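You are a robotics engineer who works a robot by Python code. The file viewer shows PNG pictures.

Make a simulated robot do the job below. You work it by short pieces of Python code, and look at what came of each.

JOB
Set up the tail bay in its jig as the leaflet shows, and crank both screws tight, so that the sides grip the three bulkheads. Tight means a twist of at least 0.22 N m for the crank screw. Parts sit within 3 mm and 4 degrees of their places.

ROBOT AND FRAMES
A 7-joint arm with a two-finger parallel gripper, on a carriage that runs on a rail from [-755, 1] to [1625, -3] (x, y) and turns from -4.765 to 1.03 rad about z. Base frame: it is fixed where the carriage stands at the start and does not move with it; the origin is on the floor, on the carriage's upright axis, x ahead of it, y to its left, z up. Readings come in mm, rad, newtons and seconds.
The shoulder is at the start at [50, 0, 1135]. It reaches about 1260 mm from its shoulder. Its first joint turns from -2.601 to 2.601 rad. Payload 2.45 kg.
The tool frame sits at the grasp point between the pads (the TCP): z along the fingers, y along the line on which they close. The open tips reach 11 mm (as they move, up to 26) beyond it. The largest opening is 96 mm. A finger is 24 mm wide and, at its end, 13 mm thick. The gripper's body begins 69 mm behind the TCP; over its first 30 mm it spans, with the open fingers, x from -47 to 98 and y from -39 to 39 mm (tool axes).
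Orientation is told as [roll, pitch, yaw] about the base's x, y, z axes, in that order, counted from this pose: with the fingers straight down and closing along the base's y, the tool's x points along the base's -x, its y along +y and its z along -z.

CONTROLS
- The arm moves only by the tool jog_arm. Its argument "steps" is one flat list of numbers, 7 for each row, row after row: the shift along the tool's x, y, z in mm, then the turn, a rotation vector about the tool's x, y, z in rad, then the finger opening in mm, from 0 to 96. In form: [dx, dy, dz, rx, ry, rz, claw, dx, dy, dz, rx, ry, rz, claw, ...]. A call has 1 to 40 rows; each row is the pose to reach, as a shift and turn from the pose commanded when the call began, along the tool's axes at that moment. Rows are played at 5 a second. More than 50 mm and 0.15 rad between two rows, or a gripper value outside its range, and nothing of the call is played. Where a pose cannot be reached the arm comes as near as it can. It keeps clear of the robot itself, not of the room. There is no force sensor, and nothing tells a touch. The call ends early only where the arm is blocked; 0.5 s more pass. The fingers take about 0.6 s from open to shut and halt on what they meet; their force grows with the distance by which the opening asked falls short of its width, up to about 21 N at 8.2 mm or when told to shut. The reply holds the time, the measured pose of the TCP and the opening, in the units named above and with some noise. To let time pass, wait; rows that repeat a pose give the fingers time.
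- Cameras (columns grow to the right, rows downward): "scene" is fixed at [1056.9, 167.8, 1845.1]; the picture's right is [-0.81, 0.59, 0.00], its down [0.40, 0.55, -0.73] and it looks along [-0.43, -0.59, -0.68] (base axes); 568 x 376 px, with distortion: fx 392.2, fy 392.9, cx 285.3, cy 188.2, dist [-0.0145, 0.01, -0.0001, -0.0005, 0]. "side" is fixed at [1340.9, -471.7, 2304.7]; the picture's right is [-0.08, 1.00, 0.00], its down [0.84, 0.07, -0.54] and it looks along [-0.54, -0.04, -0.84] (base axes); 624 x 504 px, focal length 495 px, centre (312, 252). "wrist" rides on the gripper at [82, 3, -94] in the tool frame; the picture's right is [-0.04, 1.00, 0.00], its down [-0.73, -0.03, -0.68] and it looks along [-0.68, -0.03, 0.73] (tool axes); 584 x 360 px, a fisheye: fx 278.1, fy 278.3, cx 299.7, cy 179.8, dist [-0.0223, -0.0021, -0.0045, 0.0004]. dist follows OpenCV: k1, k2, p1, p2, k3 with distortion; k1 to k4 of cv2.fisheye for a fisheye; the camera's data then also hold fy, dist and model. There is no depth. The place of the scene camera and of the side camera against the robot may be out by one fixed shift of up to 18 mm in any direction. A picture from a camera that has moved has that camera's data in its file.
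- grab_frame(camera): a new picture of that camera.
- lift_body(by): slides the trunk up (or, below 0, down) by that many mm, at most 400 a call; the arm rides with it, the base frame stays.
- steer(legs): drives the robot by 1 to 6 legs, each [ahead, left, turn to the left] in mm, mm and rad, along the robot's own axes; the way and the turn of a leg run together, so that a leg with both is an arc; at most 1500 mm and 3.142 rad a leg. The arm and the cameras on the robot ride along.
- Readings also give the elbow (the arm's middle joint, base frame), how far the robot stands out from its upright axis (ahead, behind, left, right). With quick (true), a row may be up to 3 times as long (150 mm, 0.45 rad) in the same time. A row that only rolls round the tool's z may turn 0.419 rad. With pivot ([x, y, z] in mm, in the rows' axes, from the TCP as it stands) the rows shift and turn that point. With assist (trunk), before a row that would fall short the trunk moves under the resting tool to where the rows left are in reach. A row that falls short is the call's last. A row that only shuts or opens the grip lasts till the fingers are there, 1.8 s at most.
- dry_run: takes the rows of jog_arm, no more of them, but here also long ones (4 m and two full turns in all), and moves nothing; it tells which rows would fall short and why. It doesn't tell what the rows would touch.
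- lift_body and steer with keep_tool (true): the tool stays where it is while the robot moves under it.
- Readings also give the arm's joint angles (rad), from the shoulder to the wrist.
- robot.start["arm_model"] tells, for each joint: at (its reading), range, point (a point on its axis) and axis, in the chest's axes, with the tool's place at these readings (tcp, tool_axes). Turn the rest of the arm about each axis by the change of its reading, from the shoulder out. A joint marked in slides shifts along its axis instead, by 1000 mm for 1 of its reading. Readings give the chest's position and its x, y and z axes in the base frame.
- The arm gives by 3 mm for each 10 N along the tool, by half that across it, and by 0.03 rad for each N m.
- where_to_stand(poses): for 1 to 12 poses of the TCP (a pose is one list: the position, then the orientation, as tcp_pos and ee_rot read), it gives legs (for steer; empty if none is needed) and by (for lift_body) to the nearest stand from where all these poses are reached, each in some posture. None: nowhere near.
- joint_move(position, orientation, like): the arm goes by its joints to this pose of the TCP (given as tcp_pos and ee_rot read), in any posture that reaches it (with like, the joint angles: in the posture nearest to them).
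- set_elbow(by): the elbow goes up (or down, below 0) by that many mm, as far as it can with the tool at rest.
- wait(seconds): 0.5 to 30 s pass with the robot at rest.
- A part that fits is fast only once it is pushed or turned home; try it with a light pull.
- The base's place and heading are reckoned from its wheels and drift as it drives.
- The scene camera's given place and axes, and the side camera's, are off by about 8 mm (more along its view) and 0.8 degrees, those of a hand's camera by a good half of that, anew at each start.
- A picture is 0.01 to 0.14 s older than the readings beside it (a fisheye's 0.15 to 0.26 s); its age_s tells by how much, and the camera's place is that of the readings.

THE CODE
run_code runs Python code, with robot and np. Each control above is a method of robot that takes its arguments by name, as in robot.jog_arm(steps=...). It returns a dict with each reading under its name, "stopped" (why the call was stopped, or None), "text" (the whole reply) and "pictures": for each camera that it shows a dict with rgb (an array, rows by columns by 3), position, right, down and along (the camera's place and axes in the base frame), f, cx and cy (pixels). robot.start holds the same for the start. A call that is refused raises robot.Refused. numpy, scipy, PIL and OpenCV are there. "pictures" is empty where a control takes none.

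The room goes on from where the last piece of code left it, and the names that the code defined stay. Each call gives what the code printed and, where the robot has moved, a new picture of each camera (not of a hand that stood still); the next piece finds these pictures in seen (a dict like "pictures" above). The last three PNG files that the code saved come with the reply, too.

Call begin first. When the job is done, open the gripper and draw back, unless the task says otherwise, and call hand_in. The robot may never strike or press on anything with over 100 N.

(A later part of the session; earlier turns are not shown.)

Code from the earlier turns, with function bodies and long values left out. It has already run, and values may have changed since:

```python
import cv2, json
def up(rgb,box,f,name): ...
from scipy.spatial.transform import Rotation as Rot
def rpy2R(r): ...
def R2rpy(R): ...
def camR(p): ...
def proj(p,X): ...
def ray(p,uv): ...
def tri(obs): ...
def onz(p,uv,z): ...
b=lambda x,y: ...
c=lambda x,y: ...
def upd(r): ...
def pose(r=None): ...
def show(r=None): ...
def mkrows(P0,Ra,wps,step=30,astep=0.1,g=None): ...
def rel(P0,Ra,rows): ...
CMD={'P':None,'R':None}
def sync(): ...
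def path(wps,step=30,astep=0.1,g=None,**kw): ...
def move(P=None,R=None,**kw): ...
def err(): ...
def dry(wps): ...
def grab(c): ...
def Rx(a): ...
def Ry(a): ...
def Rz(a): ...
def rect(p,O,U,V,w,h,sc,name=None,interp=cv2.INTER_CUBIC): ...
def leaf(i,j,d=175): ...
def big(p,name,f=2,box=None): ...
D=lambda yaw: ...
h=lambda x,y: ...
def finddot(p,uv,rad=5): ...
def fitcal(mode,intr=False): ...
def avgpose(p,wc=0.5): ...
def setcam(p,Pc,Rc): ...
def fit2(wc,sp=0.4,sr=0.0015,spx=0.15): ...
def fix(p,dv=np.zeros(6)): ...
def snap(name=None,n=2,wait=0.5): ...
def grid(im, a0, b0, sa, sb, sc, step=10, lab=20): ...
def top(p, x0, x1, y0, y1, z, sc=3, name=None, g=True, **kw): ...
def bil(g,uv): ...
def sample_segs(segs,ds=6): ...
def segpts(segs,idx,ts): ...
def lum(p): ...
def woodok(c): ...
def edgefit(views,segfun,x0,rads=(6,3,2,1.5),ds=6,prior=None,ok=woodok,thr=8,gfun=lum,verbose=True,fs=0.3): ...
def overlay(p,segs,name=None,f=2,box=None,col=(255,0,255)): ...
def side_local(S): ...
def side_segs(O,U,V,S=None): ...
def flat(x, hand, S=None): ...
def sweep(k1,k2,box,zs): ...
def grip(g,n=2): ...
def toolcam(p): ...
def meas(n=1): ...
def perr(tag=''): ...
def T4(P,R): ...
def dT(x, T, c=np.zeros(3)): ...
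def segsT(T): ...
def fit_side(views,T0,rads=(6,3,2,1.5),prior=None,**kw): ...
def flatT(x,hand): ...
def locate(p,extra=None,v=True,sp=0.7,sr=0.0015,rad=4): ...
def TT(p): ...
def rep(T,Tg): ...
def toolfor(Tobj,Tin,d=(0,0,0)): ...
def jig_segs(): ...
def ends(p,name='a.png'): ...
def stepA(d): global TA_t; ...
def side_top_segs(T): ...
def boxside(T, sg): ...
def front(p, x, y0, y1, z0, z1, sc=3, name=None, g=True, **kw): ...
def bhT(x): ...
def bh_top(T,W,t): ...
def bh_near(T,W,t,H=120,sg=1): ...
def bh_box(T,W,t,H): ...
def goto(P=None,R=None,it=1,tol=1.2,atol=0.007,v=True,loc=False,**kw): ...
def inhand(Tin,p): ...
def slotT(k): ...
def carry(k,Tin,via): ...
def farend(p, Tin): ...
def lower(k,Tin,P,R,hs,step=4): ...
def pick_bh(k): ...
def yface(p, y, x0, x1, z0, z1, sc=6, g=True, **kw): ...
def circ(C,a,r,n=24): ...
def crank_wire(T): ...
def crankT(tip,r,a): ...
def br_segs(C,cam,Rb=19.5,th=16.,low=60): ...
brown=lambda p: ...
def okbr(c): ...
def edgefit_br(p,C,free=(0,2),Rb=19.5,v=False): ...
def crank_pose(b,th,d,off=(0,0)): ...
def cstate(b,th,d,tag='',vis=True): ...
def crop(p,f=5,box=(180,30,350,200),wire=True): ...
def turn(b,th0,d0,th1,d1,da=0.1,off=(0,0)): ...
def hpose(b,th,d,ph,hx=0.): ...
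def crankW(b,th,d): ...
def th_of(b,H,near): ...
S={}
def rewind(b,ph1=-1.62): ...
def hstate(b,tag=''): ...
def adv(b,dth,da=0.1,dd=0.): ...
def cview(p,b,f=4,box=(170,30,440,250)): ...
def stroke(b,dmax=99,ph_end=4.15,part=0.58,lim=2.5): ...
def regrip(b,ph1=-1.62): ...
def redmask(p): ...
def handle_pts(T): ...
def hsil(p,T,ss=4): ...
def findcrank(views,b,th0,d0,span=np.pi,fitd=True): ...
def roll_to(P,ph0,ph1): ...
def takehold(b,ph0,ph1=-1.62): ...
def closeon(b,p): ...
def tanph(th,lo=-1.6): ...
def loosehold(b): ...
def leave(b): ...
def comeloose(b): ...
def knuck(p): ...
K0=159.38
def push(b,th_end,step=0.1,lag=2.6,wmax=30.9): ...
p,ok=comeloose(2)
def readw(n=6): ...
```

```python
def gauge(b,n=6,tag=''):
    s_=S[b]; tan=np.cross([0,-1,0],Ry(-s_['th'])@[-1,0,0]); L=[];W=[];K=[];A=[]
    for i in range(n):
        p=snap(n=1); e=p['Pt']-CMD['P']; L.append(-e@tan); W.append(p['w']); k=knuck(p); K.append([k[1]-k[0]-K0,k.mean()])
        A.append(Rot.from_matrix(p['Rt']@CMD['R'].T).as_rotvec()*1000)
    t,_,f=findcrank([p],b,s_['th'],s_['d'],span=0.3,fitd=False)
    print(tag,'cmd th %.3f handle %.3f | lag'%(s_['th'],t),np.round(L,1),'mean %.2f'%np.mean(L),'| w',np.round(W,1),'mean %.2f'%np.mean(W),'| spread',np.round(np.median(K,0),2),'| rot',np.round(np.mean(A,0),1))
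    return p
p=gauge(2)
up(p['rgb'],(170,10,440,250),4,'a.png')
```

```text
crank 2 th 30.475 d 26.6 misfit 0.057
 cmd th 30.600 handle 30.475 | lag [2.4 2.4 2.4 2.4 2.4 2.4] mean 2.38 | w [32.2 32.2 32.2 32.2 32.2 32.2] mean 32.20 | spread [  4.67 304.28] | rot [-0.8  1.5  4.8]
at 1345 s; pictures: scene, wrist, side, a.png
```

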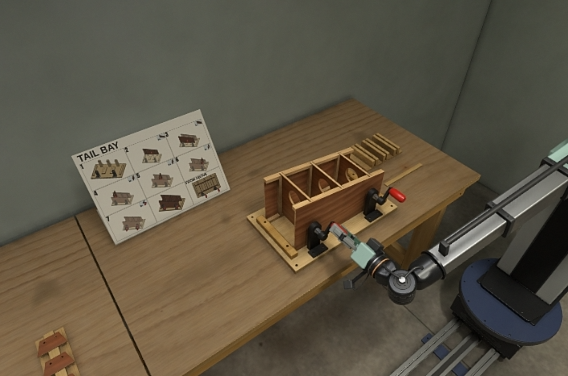

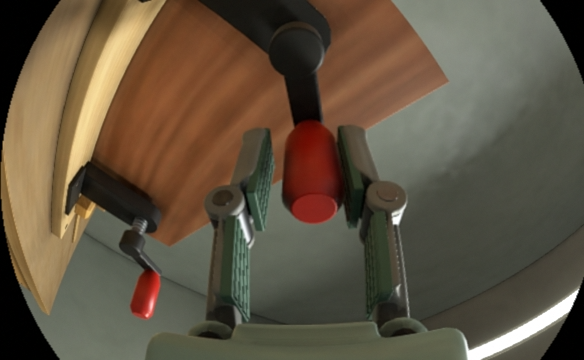

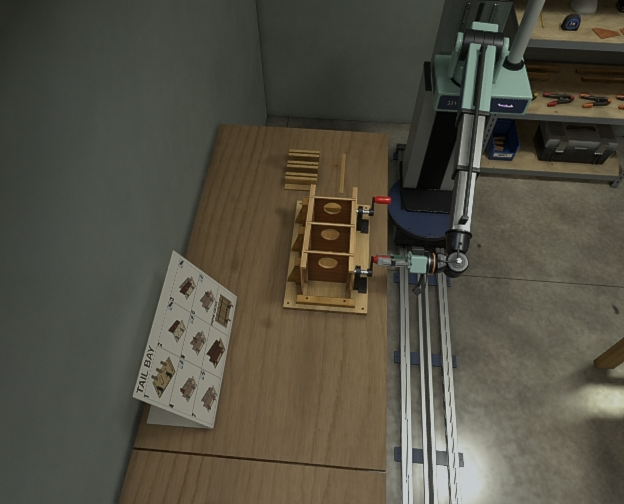

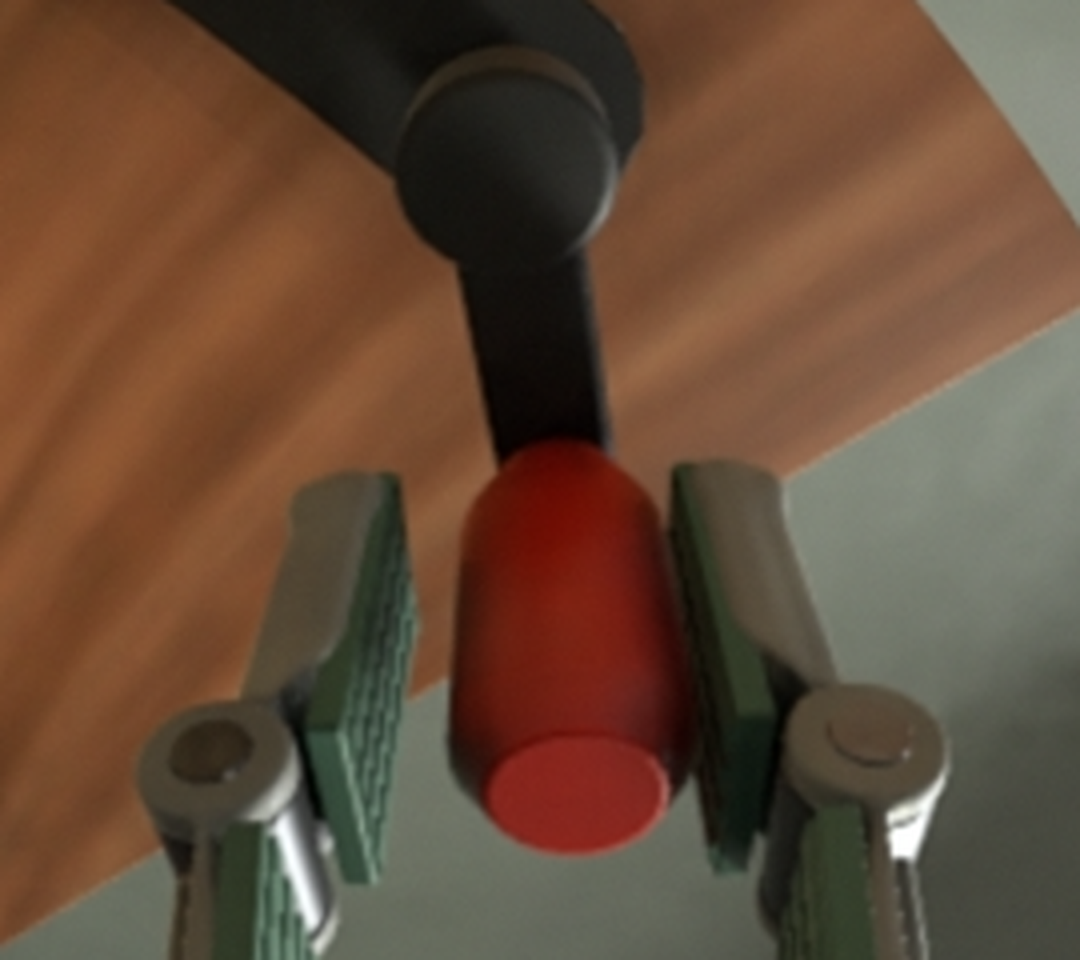

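```python
for i in range(2):
    adv(2,0.02,da=0.02); p=gauge(2,n=2)
up(p['rgb'],(170,10,440,250),4,'a.png')
up(grab('scene')['rgb'],(250,130,430,280),6,'b.png')
```

```text
crank 2 th 30.501 d 26.6 misfit 0.051
 cmd th 30.620 handle 30.501 | lag [1.4 1.3] mean 1.36 | w [32.9 32.9] mean 32.90 | spread [  8.96 305.3 ] | rot [-5.8  0.3  9.8]
crank 2 th 30.481 d 26.6 misfit 0.047
 cmd th 30.640 handle 30.481 | lag [3.4 3.4] mean 3.38 | w [32.9 32.9] mean 32.90 | spread [  0.76 309.53] | rot [-3.   2.7 11.2]
at 1348 s; pictures: scene, wrist, side, a.png, b.png
```

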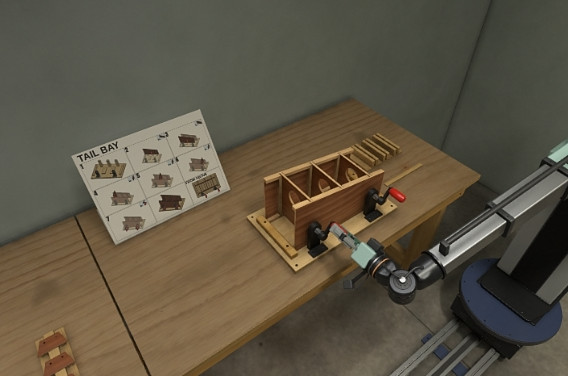

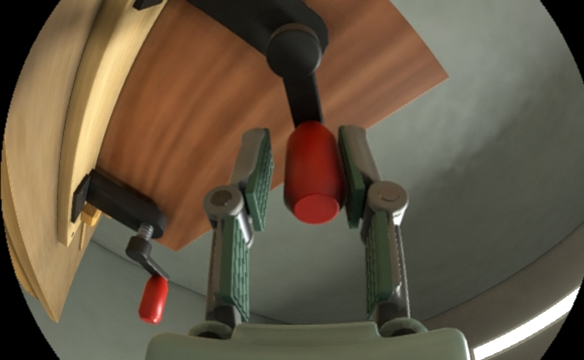

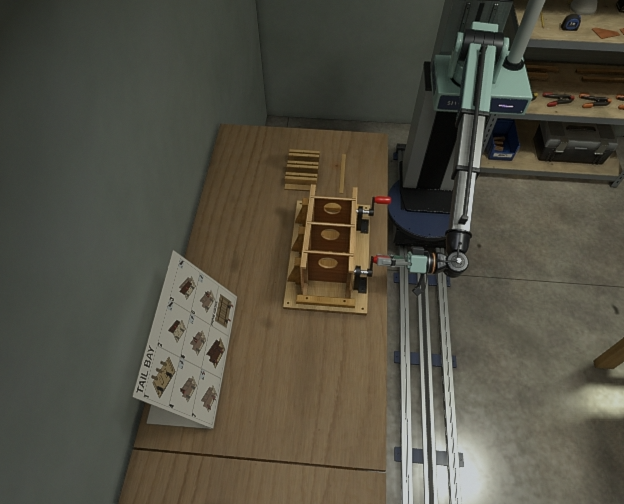

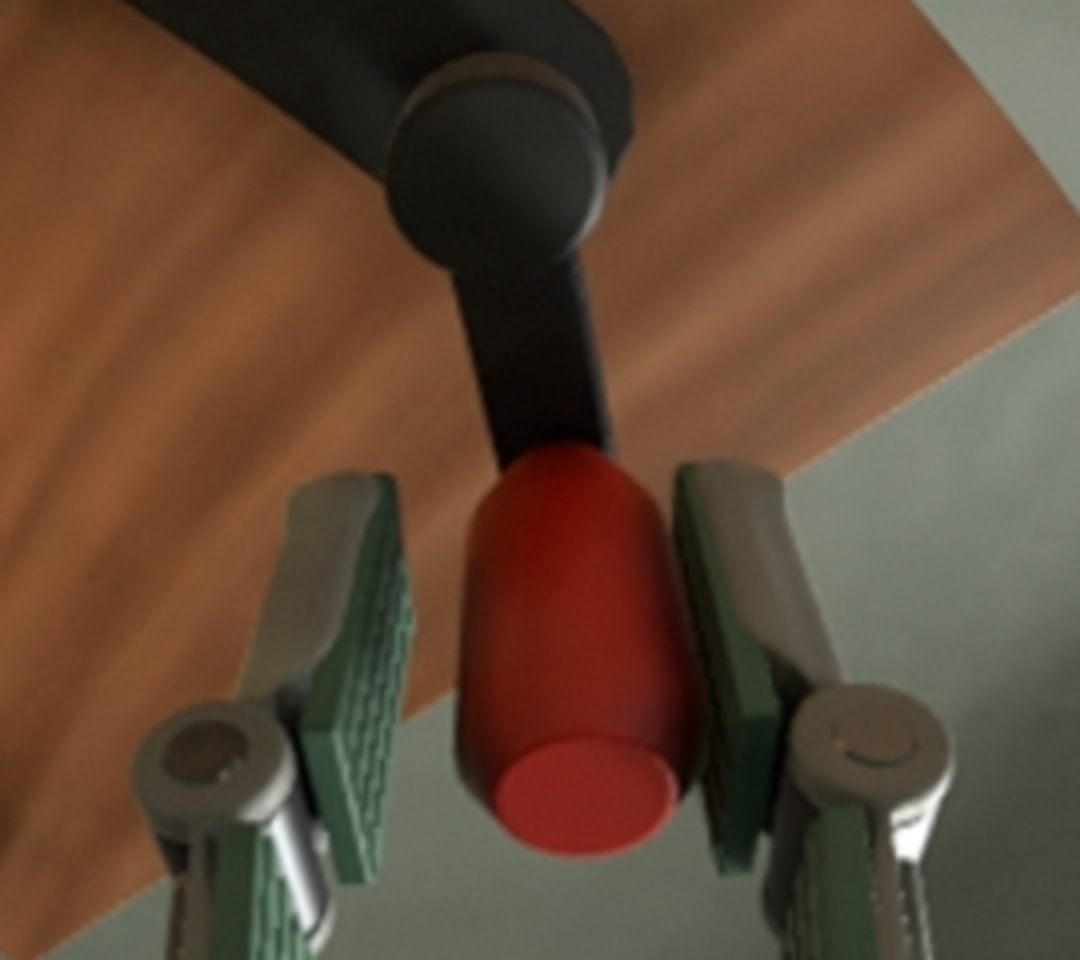

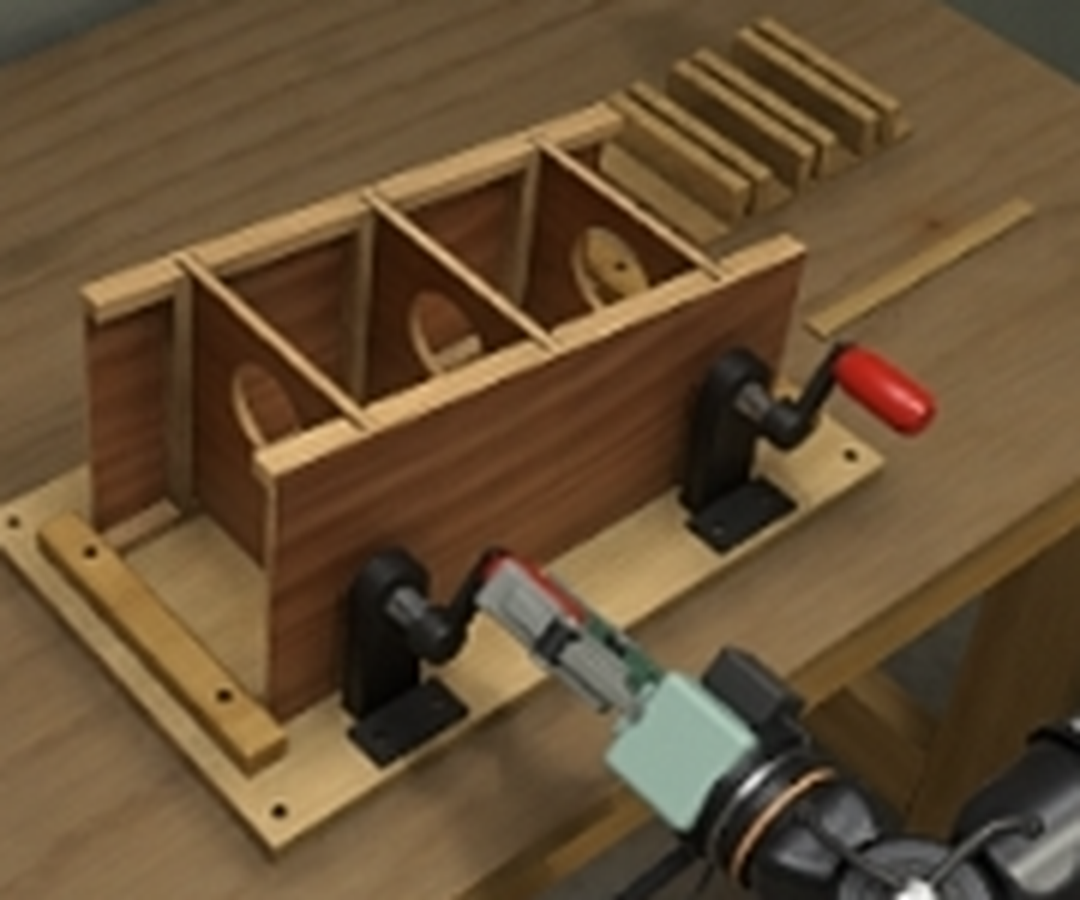

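```python
def ease(b,th):
    s_=S[b]; dt=th-s_['th']; adv(b,dt,da=0.03)
ease(2,30.50); p=gauge(2,n=2,tag='eased')
leave(2)
p=snap(); findcrank([p],2,S[2]['th'],S[2]['d'],span=1.0,fitd=False)
print(S, tanph(S[1]['th']))
up(grab('scene')['rgb'],(250,130,430,280),6,'b.png')
```

```text
crank 2 th 30.494 d 26.5 misfit 0.048
eased cmd th 30.500 handle 30.494 | lag [-1. -1.] mean -1.00 | w [30.2 30.2] mean 30.20 | spread [  1.15 304.47] | rot [2.8 1.  0.2]
crank 2 th 30.472 d 26.5 misfit 0.039
{1: {'th': 30.49, 'd': np.float64(26.48281711223345), 'ph': np.float64(3.816462444486748)}, 2: {'th': np.float64(30.5), 'd': np.float64(26.498116579134706), 'ph': np.float64(3.7964624444867874)}} 0.6448697908969621
at 1360 s; pictures: scene, wrist, side, b.png
```

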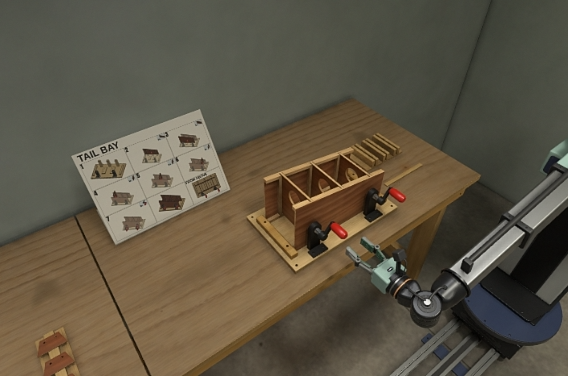

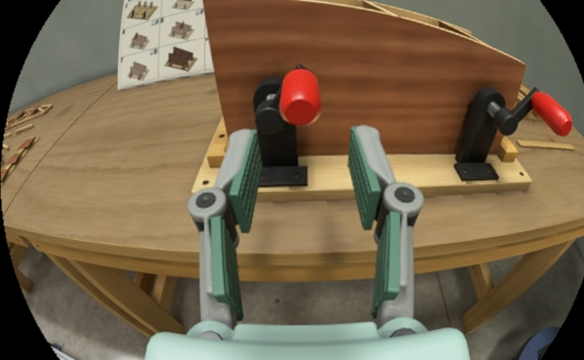

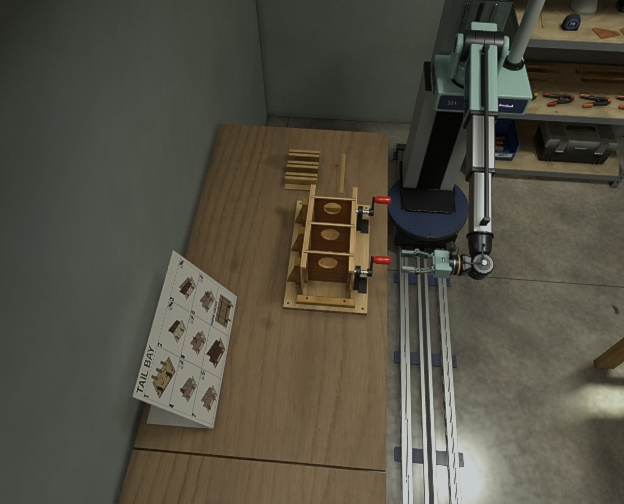

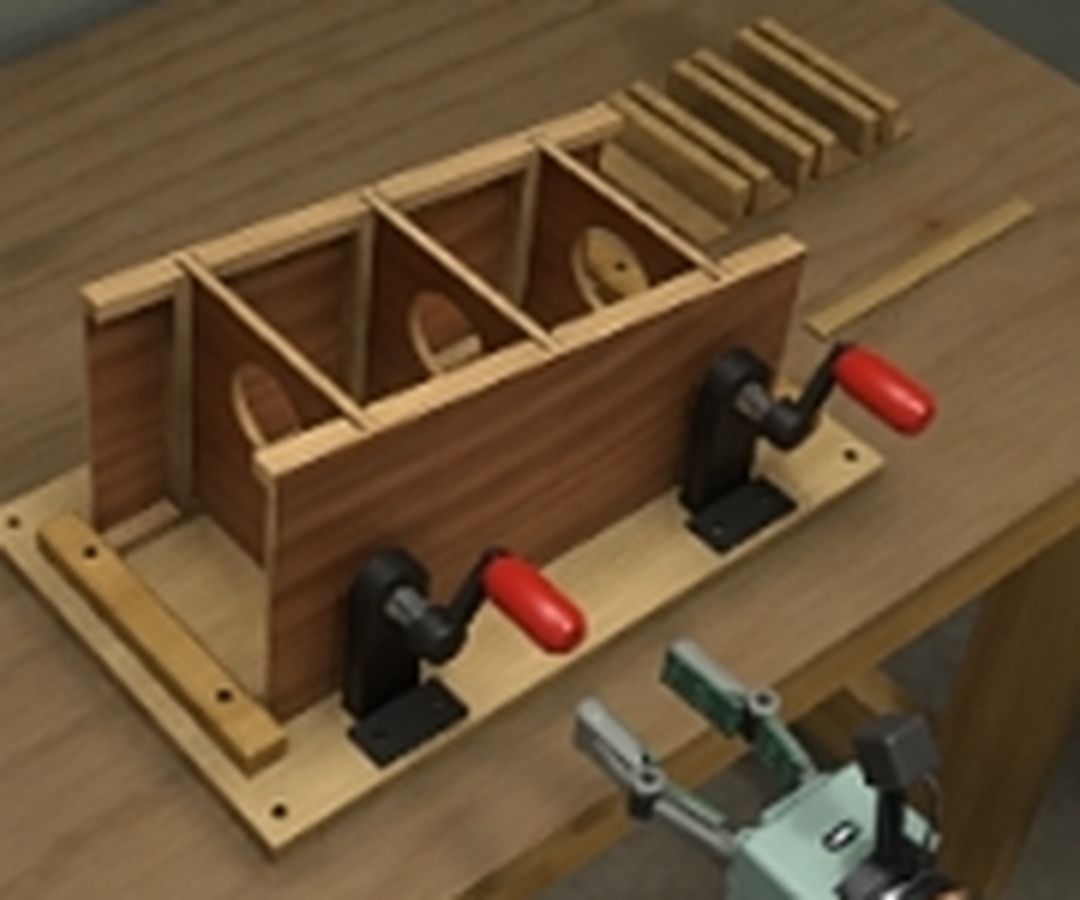

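```python
S[2]['th']=30.48
p,ok=comeloose(1)
print(S[1],ok)
if ok:
    p=gauge(1,n=1,tag='unloaded')
    for i in range(14):
        adv(1,0.03,da=0.03); p=gauge(1,n=1)
        tan=np.cross([0,-1,0],Ry(-S[1]['th'])@[-1,0,0]); lag=-(p['Pt']-CMD['P'])@tan
        if p['w']>32.1 or lag>3.6: break
up(p['rgb'],(170,10,440,250),4,'a.png')
```

```text
goto [ 277.751 -252.     998.963] err [ 0.141 -0.728 -0.228] [1.557 3.826 0.568] it 1
crank 1 th 30.484 d 26.5 misfit 0.066
goto [ 277.976 -314.983  999.131] err [0.5   1.448 0.556] [ 1.791 -3.512 -0.05 ] it 1
crank 1 th 30.482 d 26.5 misfit 0.049
loose th 30.48 d 26.5 ph 0.64 | ahead(tan) -0.7 out(rad) 0.2 back(y) 1.4 rot [ 2. -3. -0.] w 29.5 J7 -0.58
{'th': np.float64(30.48375), 'd': np.float64(26.48281711223345), 'ph': np.float64(0.6386197908969677)} True
crank 1 th 30.482 d 26.5 misfit 0.047
unloaded cmd th 30.484 handle 30.482 | lag [0.7] mean 0.72 | w [29.5] mean 29.50 | spread [ -0.84 304.56] | rot [ 1.8 -3.5 -0. ]
crank 1 th 30.464 d 26.5 misfit 0.051
 cmd th 30.514 handle 30.464 | lag [1.2] mean 1.19 | w [29.5] mean 29.50 | spread [ -0.82 304.57] | rot [-1.   4.   1.4]
crank 1 th 30.466 d 26.5 misfit 0.057
 cmd th 30.544 handle 30.466 | lag [1.2] mean 1.16 | w [29.5] mean 29.50 | spread [ -0.58 304.48] | rot [-2.2  2.3  1.3]
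crank 1 th 30.475 d 26.5 misfit 0.057
 cmd th 30.574 handle 30.475 | lag [1.6] mean 1.58 | w [30.] mean 30.00 | spread [  1.09 304.47] | rot [-1.2  3.2  3.2]
crank 1 th 30.527 d 26.6 misfit 0.065
 cmd th 30.604 handle 30.527 | lag [0.7] mean 0.66 | w [30.4] mean 30.40 | spread [  1.19 304.52] | rot [-3.7  3.1  3.8]
crank 1 th 30.540 d 26.6 misfit 0.059
 cmd th 30.634 handle 30.540 | lag [1.1] mean 1.15 | w [30.7] mean 30.70 | spread [  1.33 304.48] | rot [-1.4  0.7 -2.5]
crank 1 th 30.604 d 26.6 misfit 0.073
 cmd th 30.664 handle 30.604 | lag [0.] mean 0.02 | w [30.2] mean 30.20 | spread [  1.65 304.52] | rot [-1.1  1.5 -1.6]
crank 1 th 30.600 d 26.6 misfit 0.080
 cmd th 30.694 handle 30.600 | lag [1.5] mean 1.55 | w [30.2] mean 30.20 | spread [  1.3  304.47] | rot [0.6 2.7 1.3]
crank 1 th 30.619 d 26.6 misfit 0.088
 cmd th 30.724 handle 30.619 | lag [1.9] mean 1.86 | w [30.2] mean 30.20 | spread [  1.19 304.48] | rot [-2.8  2.7  1.3]
crank 1 th 30.653 d 26.7 misfit 0.082
 cmd th 30.754 handle 30.653 | lag [1.8] mean 1.78 | w [30.2] mean 30.20 | spread [  1.27 304.48] | rot [0.5 4.4 3.8]
crank 1 th 30.671 d 26.7 misfit 0.090
 cmd th 30.784 handle 30.671 | lag [2.3] mean 2.29 | w [30.2] mean 30.20 | spread [  1.4 304.5] | rot [-3.2  4.1 -2.4]
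crank 1 th 30.678 d 26.7 misfit 0.093
 cmd th 30.814 handle 30.678 | lag [2.9] mean 2.90 | w [30.8] mean 30.80 | spread [  3.   304.38] | rot [-7.1  3.3  2.9]
crank 1 th 30.663 d 26.7 misfit 0.111
 cmd th 30.844 handle 30.663 | lag [4.4] mean 4.42 | w [31.8] mean 31.80 | spread [  4.87 304.44] | rot [-2.9  5.2 10.2]
at 1386 s; pictures: scene, wrist, side, a.png
```

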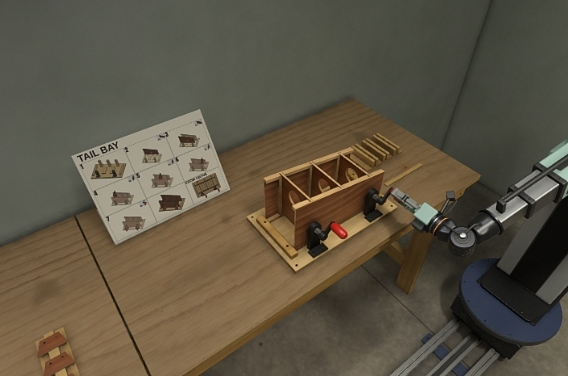

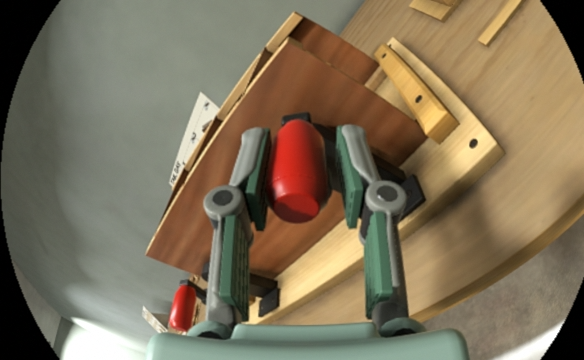

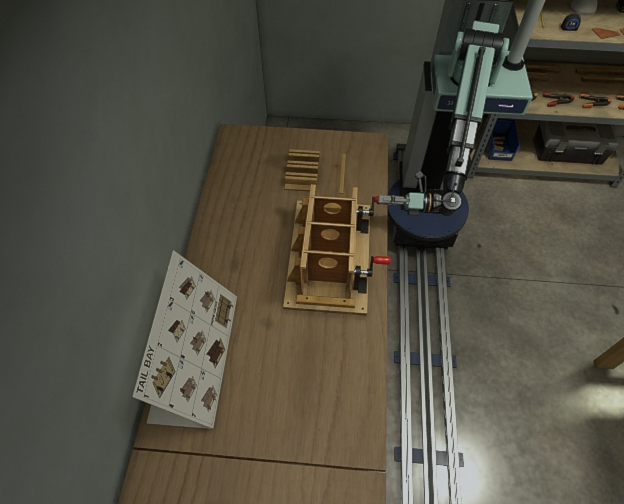

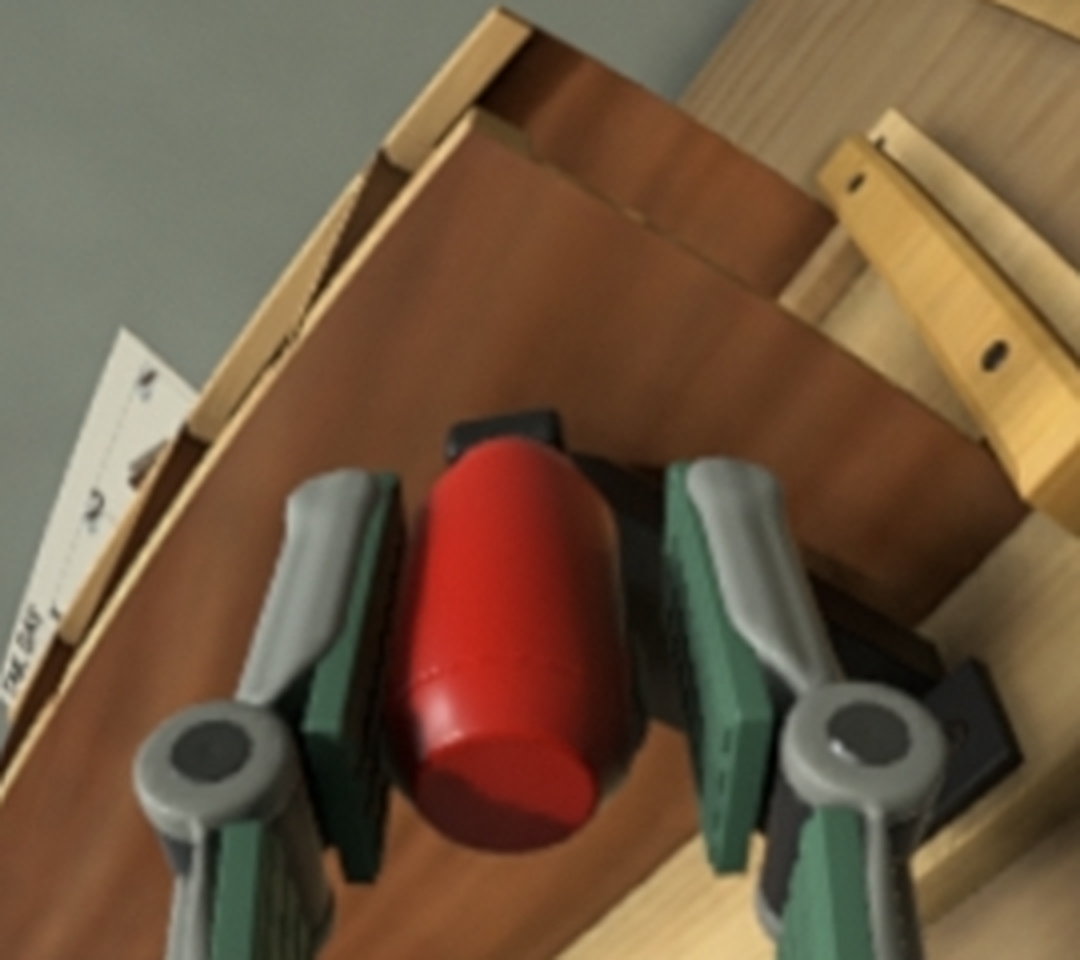

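```python
adv(1,0.025,da=0.03); p=gauge(1,n=2)
up(p['rgb'],(170,10,440,250),4,'a.png')
up(grab('scene')['rgb'],(250,130,430,280),6,'b.png')
```

```text
crank 1 th 30.669 d 26.7 misfit 0.102
 cmd th 30.869 handle 30.669 | lag [5.1 5.1] mean 5.08 | w [32. 32.] mean 32.00 | spread [  5.71 304.46] | rot [-6.6  3.6 11.5]
at 1387 s; pictures: scene, wrist, side, a.png, b.png
```

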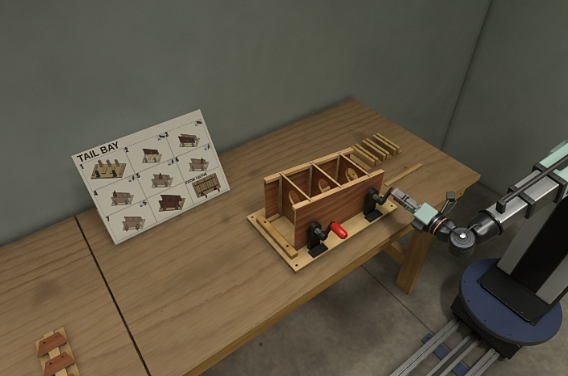

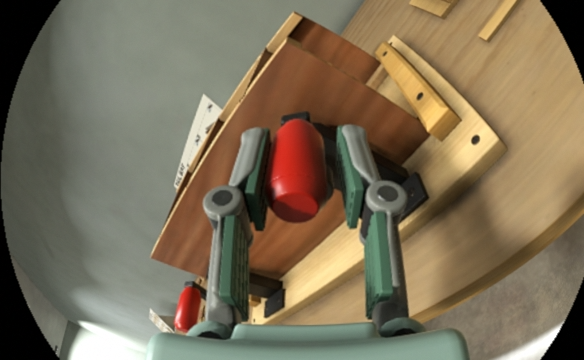

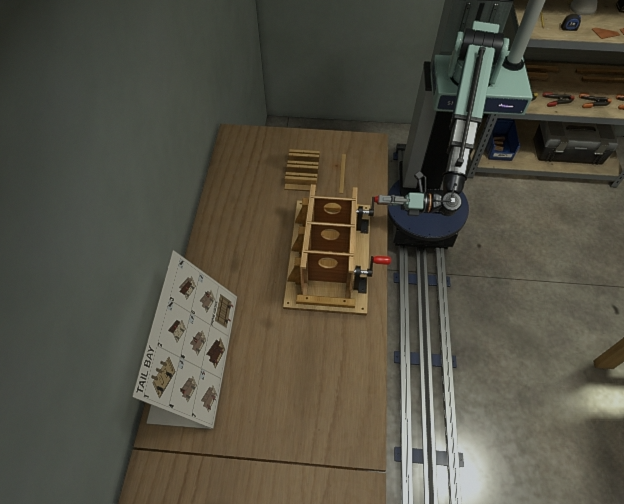

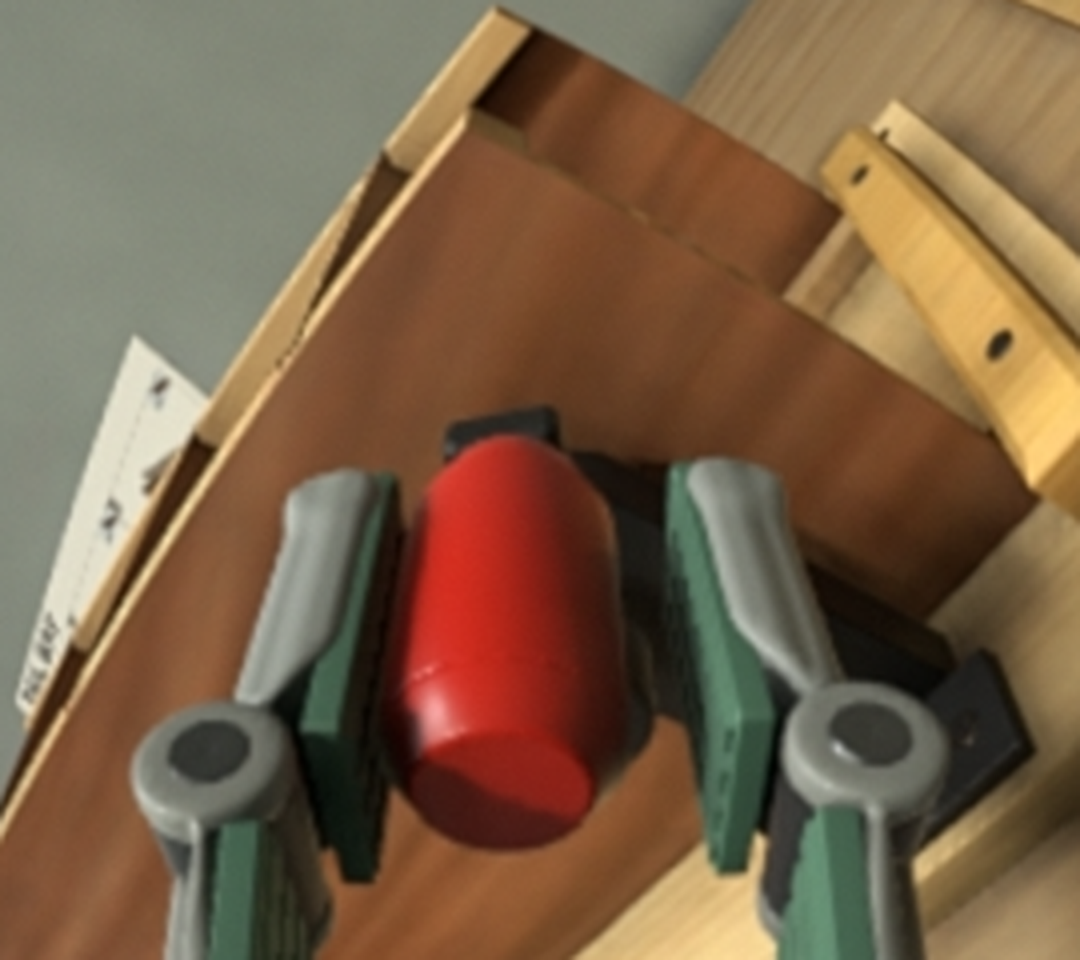

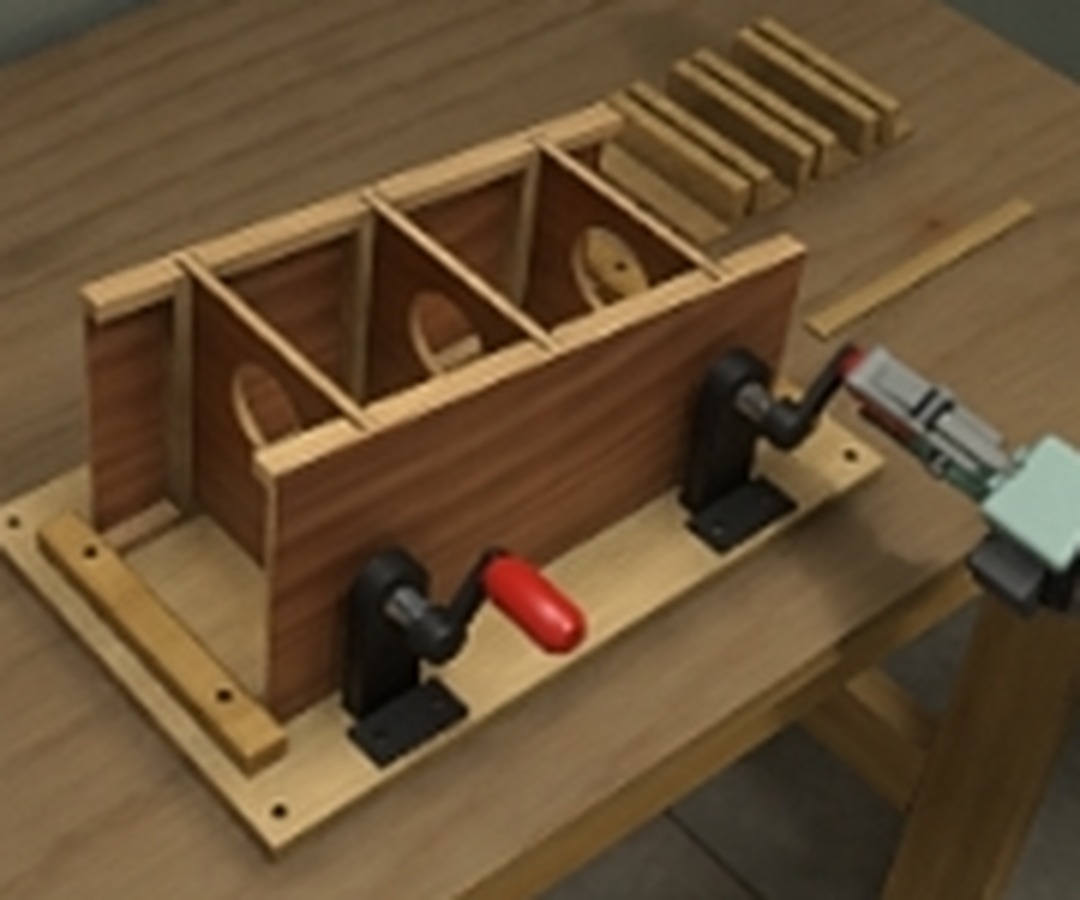

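```python
ease(1,30.70); p=gauge(1,n=1,tag='eased')
leave(1)
p=snap(); t,_,f=findcrank([p],1,S[1]['th'],S[1]['d'],span=1.0,fitd=False); S[1]['th']=t
p,ok=comeloose(2)
print(S[2],ok)
def tighten(b,smax=6.3,n=16):
    p=gauge(b,n=1,tag='unloaded')
    for i in range(n):
        k=knuck(p); sp=k[1]-k[0]-K0
        adv(b,0.03 if sp<3 else 0.02,da=0.03); p=gauge(b,n=1)
        tan=np.cross([0,-1,0],Ry(-S[b]['th'])@[-1,0,0]); lag=-(p['Pt']-CMD['P'])@tan; k=knuck(p); sp=k[1]-k[0]-K0
        if p['w']>32.9 or lag>5.6 or (sp>smax and abs(k.mean()-304.5)<0.6): break
    return p
if ok: p=tighten(2)
up(p['rgb'],(170,10,440,250),4,'a.png')
```

```text
crank 1 th 30.700 d 26.6 misfit 0.073
eased cmd th 30.700 handle 30.700 | lag [-0.1] mean -0.12 | w [29.6] mean 29.60 | spread [ -1.01 304.5 ] | rot [-0.6 -1.9 -0.9]
crank 1 th 30.683 d 26.6 misfit 0.048
goto [ 518.212 -252.     999.332] err [ 1.34  -0.181  0.415] [-1.402 -0.69  -2.474] it 1
crank 2 th 30.459 d 26.5 misfit 0.046
goto [ 518.975 -314.998  999.881] err [ 0.057 -0.059 -0.274] [ 1.325 -2.356 -2.128] it 0
crank 2 th 30.481 d 26.5 misfit 0.027
loose th 30.46 d 26.5 ph 0.61 | ahead(tan) 0.1 out(rad) -0.3 back(y) -0.1 rot [ 1. -2. -2.] w 29.5 J7 -0.71
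{'th': np.float64(30.4591015625), 'd': np.float64(26.498116579134706), 'ph': np.float64(0.6139713533969626)} True
crank 2 th 30.477 d 26.5 misfit 0.031
unloaded cmd th 30.459 handle 30.477 | lag [-0.1] mean -0.13 | w [29.5] mean 29.50 | spread [ -0.67 304.55] | rot [ 1.3 -2.4 -2.2]
crank 2 th 30.452 d 26.5 misfit 0.035
 cmd th 30.489 handle 30.452 | lag [1.] mean 0.99 | w [29.5] mean 29.50 | spread [ -0.66 304.55] | rot [-0.1 -2.7 -1.5]
crank 2 th 30.468 d 26.5 misfit 0.036
 cmd th 30.519 handle 30.468 | lag [0.2] mean 0.15 | w [29.5] mean 29.50 | spread [ -0.68 304.57] | rot [ 3.9  3.3 -2.3]
crank 2 th 30.464 d 26.6 misfit 0.037
 cmd th 30.549 handle 30.464 | lag [1.1] mean 1.10 | w [30.2] mean 30.20 | spread [  0.15 304.46] | rot [ 1.7  1.7 -1.6]
crank 2 th 30.468 d 26.6 misfit 0.039
 cmd th 30.579 handle 30.468 | lag [1.9] mean 1.87 | w [30.4] mean 30.40 | spread [  1.63 304.5 ] | rot [-2.   1.4  3.2]
crank 2 th 30.459 d 26.6 misfit 0.033
 cmd th 30.609 handle 30.459 | lag [2.9] mean 2.88 | w [31.1] mean 31.10 | spread [  3.31 304.4 ] | rot [-2.6 -0.2  5.7]
crank 2 th 30.470 d 26.6 misfit 0.037
 cmd th 30.629 handle 30.470 | lag [3.3] mean 3.27 | w [31.1] mean 31.10 | spread [  3.38 304.41] | rot [-3.   8.1  2.7]
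crank 2 th 30.465 d 26.6 misfit 0.041
 cmd th 30.649 handle 30.465 | lag [3.7] mean 3.65 | w [31.6] mean 31.60 | spread [  4.86 304.37] | rot [-4.8  3.9 10.7]
crank 2 th 30.459 d 26.6 misfit 0.046
 cmd th 30.669 handle 30.459 | lag [4.5] mean 4.50 | w [32.3] mean 32.30 | spread [  6.39 304.44] | rot [-5.8  1.4 12.8]
at 1415 s; pictures: scene, wrist, side, a.png
```

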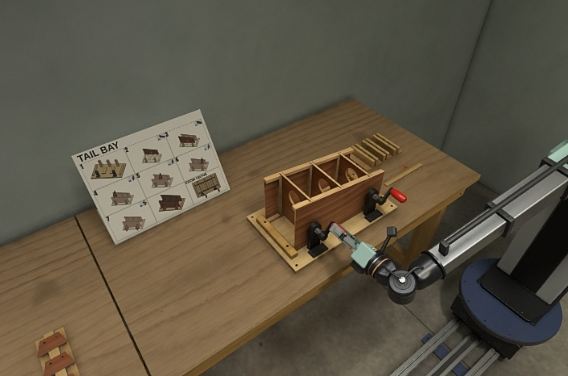

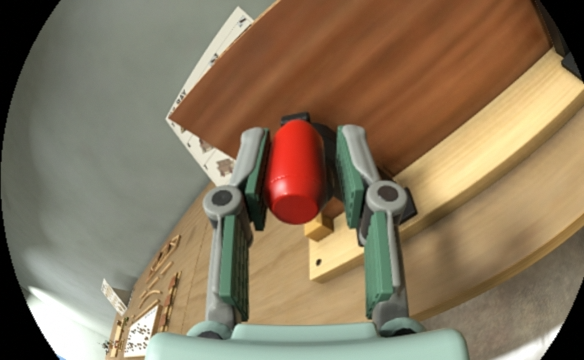

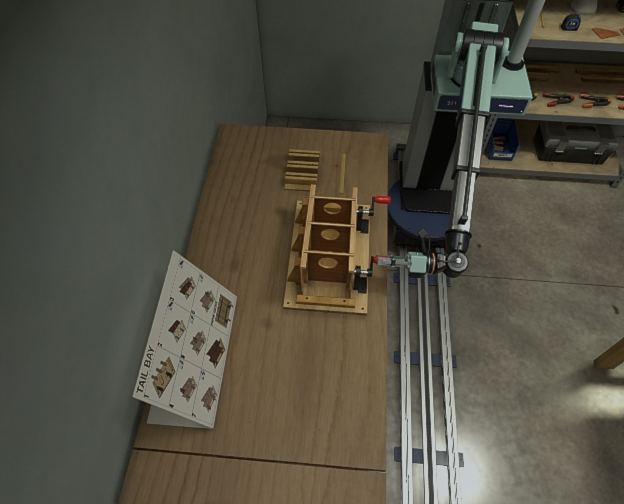

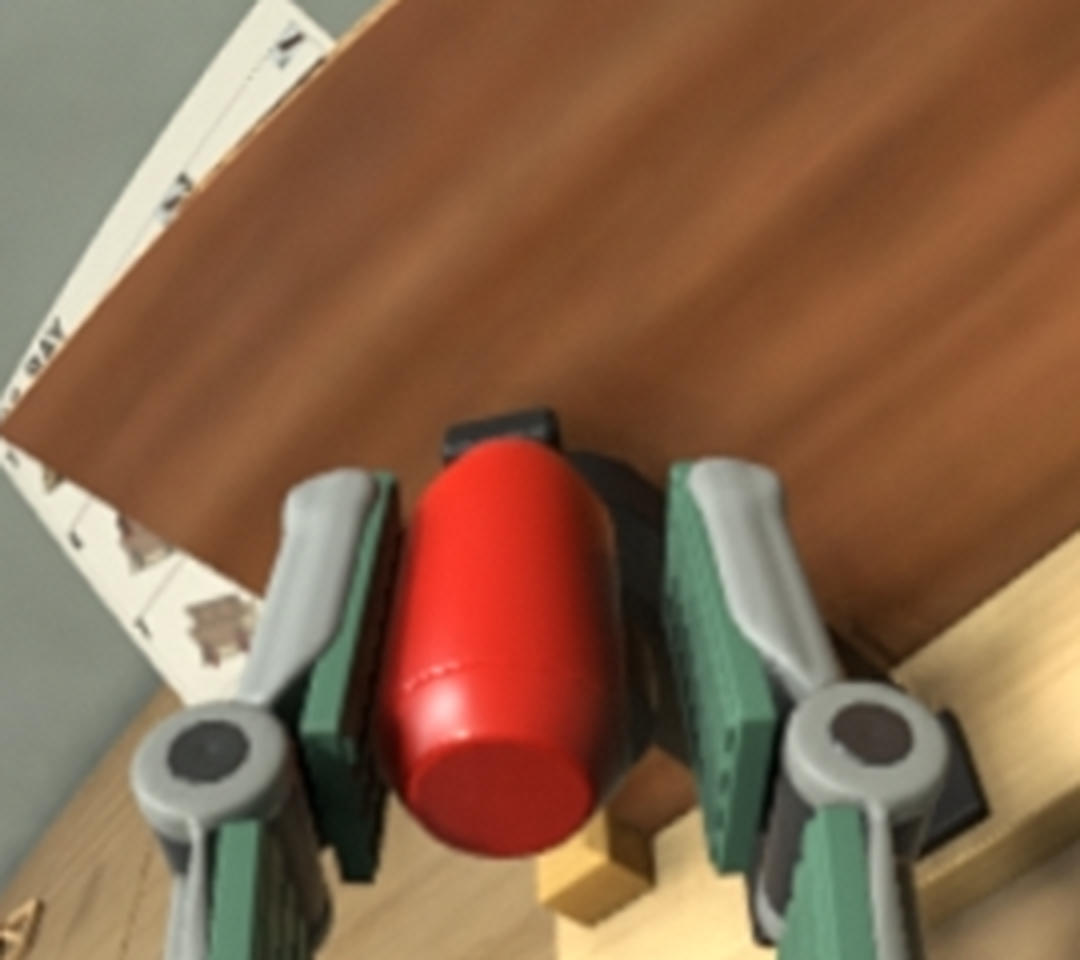

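```python
pl=snap(n=2)
seq=[(30,pl)]
for g in (33.5,37,40.5,44):
    grip(g,3); seq.append((g,snap(n=2)))
p0=seq[-1][1]
np.set_printoptions(precision=3,suppress=True,linewidth=200)
tan=np.cross([0,-1,0],Ry(-S[2]['th'])@[-1,0,0])
for g,p in seq:
    print(g,'w-g %.1f'%(p['w']-g),'lag %.2f'%(-(p['Pt']-p0['Pt'])@tan),'rot(tool)',(Rot.from_matrix(p0['Rt'].T@p['Rt']).as_rotvec()*1000).round(1),'dq',((np.array(p['q'])-np.array(p0['q']))*1000).round(1))
print(list(p0.keys()))
print(robot.start['arm_model'])
```

```text
30 w-g 2.3 lag 3.67 rot(tool) [ 8.  -8.6 -3.3] dq [ 1.  2.  0.  0. -5. 12. -1.]
33.5 w-g 1.2 lag 2.95 rot(tool) [ 4.  -3.3  0.2] dq [ 0.  2.  0.  0. -3.  7.  2.]
37 w-g 0.6 lag 1.03 rot(tool) [-1.5  0.8 -1.2] dq [0. 0. 0. 0. 0. 0. 0.]
40.5 w-g 0.0 lag -0.05 rot(tool) [ 0. -0. -0.] dq [0. 0. 0. 0. 0. 0. 0.]
44 w-g -0.3 lag 0.00 rot(tool) [ 0.  0. -0.] dq [0. 0. 0. 0. 0. 0. 0.]
['position', 'right', 'down', 'along', 'f', 'cx', 'cy', 'fy', 'dist', 'model', 'age_s', 'rgb', 'P', 'R', 'q', 'cmd', 'base', 'w', 'pos0', 'R0', 'Pt', 'Rt']
{'at': [1.91742, 1.87082, 0.22113, 0.24819, 0.0, -1.87082, -1.91742], 'range': [[-2.56563, 2.56563], [0.66323, 2.40855], [0.0, 0.29671], [0.0, 0.29671], [-2.86234, 2.86234], [-2.00713, 2.00713], [-3.00197, 3.00197]], 'point': [[50.0, 0.0, -130.0], [50.0, 0.0, 0.0], [-132.1, -504.2, 165.8], [-219.2, -745.2, 245.1], [-219.2, -745.2, 245.1], [-251.6, -835.1, 274.7], [-251.6, -835.1, 209.7]], 'axis': [[0.0, 0.0, -1.0], [-0.9405, 0.3397, 0.0], [-0.3245, -0.8985, 0.2956], [-0.3245, -0.8985, 0.2956], [-0.3245, -0.8985, 0.2956], [-0.9405, 0.3397, 0.0], [-0.0001, 0.0, -1.0]], 'slides': [False, False, True, True, False, False, False], 'tcp': [-251.6, -835.1, 58.1], 'tool_axes': [[-1.0, 0.0001, 0.0001], [0.0001, 1.0, 0.0], [-0.0001, 0.0, -1.0]]}
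at 1421 s; pictures: scene, wrist, side
```

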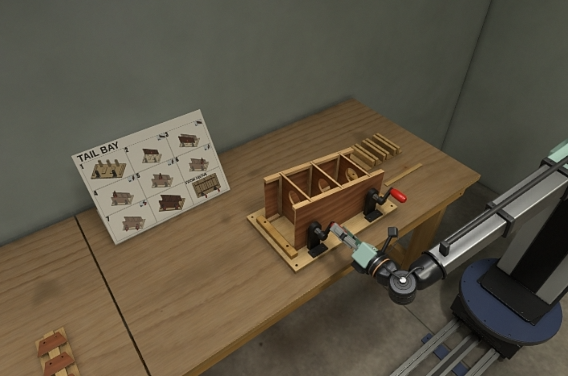

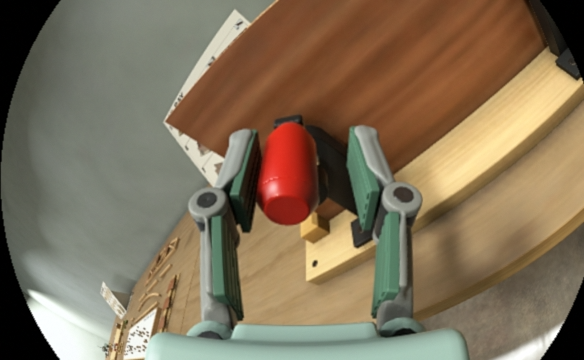

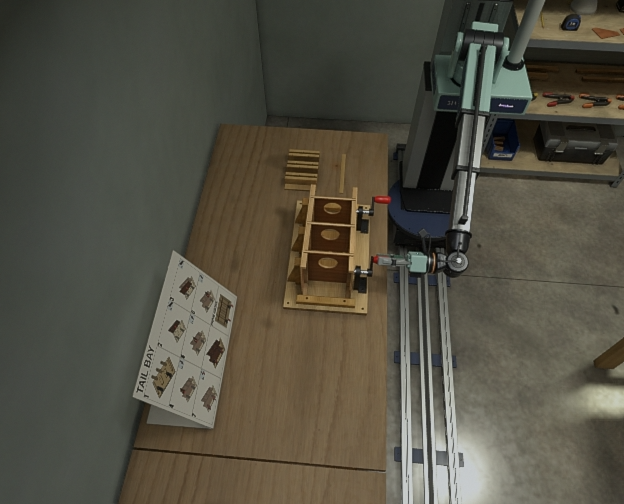

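```python
def twisttest(b,th,n=6,da=0.012):
    s_=S[b]; dt=th-s_['th']; adv(b,dt,da=0.05)
    p=goto(*hpose(b,s_['th'],s_['d'],s_['ph']),tol=0.8)
    pa=snap(n=3); findcrank([pa],b,s_['th'],s_['d'],span=0.3,fitd=False)
    for g in (33,29,24,0): grip(g,2)
    p0=snap(n=2); print('firm w',p0['w'],'dq',((np.array(p0['q'])-np.array(pa['q']))*1000).round(0))
    tan=np.cross([0,-1,0],Ry(-s_['th'])@[-1,0,0]); out=[p0]
    for i in range(1,n+1):
        move(*hpose(b,s_['th'],s_['d'],s_['ph']+da*i)); p=snap(n=2); out.append(p)
        print('roll cmd %.0f'%(da*i*1000),'ahead %.2f'%((p['Pt']-p0['Pt'])@tan),'rot(tool)',(Rot.from_matrix(p0['Rt'].T@p['Rt']).as_rotvec()*1000).round(1),'dq',((np.array(p['q'])-np.array(p0['q']))*1000).round(0),'w',p['w'])
    grip(24,2); grip(31,2); grip(44,2); pr=snap(n=2)
    print('released: rot(tool)',(Rot.from_matrix(p0['Rt'].T@pr['Rt']).as_rotvec()*1000).round(1),'dq',((np.array(pr['q'])-np.array(p0['q']))*1000).round(0))
    move(*hpose(b,s_['th'],s_['d'],s_['ph'])); pb=snap(n=3); findcrank([pb],b,s_['th'],s_['d'],span=0.3,fitd=False)
    return pa,out,pr,pb
pa,out,pr,pb=twisttest(2,30.47)
from PIL import Image
Image.fromarray(np.hstack([cv2.resize(q['rgb'][60:260,200:420],None,fx=3,fy=3,interpolation=cv2.INTER_CUBIC) for q in (pa,pb)])).save('a.png')
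```

```text
goto [ 518.575 -315.005  999.597] err [ 1.132 -0.188  0.812] [-0.726 -4.943 -0.103] it 1
crank 2 th 30.463 d 26.5 misfit 0.027
firm w 25.9 dq [ 0. -2.  0.  0.  0.  0.  0.]
roll cmd 12 ahead 0.05 rot(tool) [-0.4 -2.5  5.1] dq [0. 2. 0. 0. 3. 0. 5.] w 25.9
roll cmd 24 ahead -0.31 rot(tool) [-2.4 -0.5 15.1] dq [ 0.  2.  0.  0.  3. -2. 16.] w 25.9
roll cmd 36 ahead 0.17 rot(tool) [-3.5 -0.7 23.2] dq [ 0.  2.  0.  0.  3. -2. 23.] w 25.9
roll cmd 48 ahead 0.67 rot(tool) [-2.7  2.3 37.3] dq [ 0.  0.  0.  0.  1. -3. 39.] w 25.9
roll cmd 60 ahead 0.38 rot(tool) [-4.  -1.  51.8] dq [ 0.  2.  0.  0.  5. -2. 52.] w 25.9
roll cmd 72 ahead -0.07 rot(tool) [-3.2  3.2 67.4] dq [ 0.  2.  0.  0.  1. -3. 68.] w 25.9
released: rot(tool) [-1.1 -1.1 68.8] dq [ 0.  2.  0.  0.  3.  0. 68.]
crank 2 th 30.476 d 26.5 misfit 0.027
at 1439 s; pictures: scene, wrist, side, a.png
```

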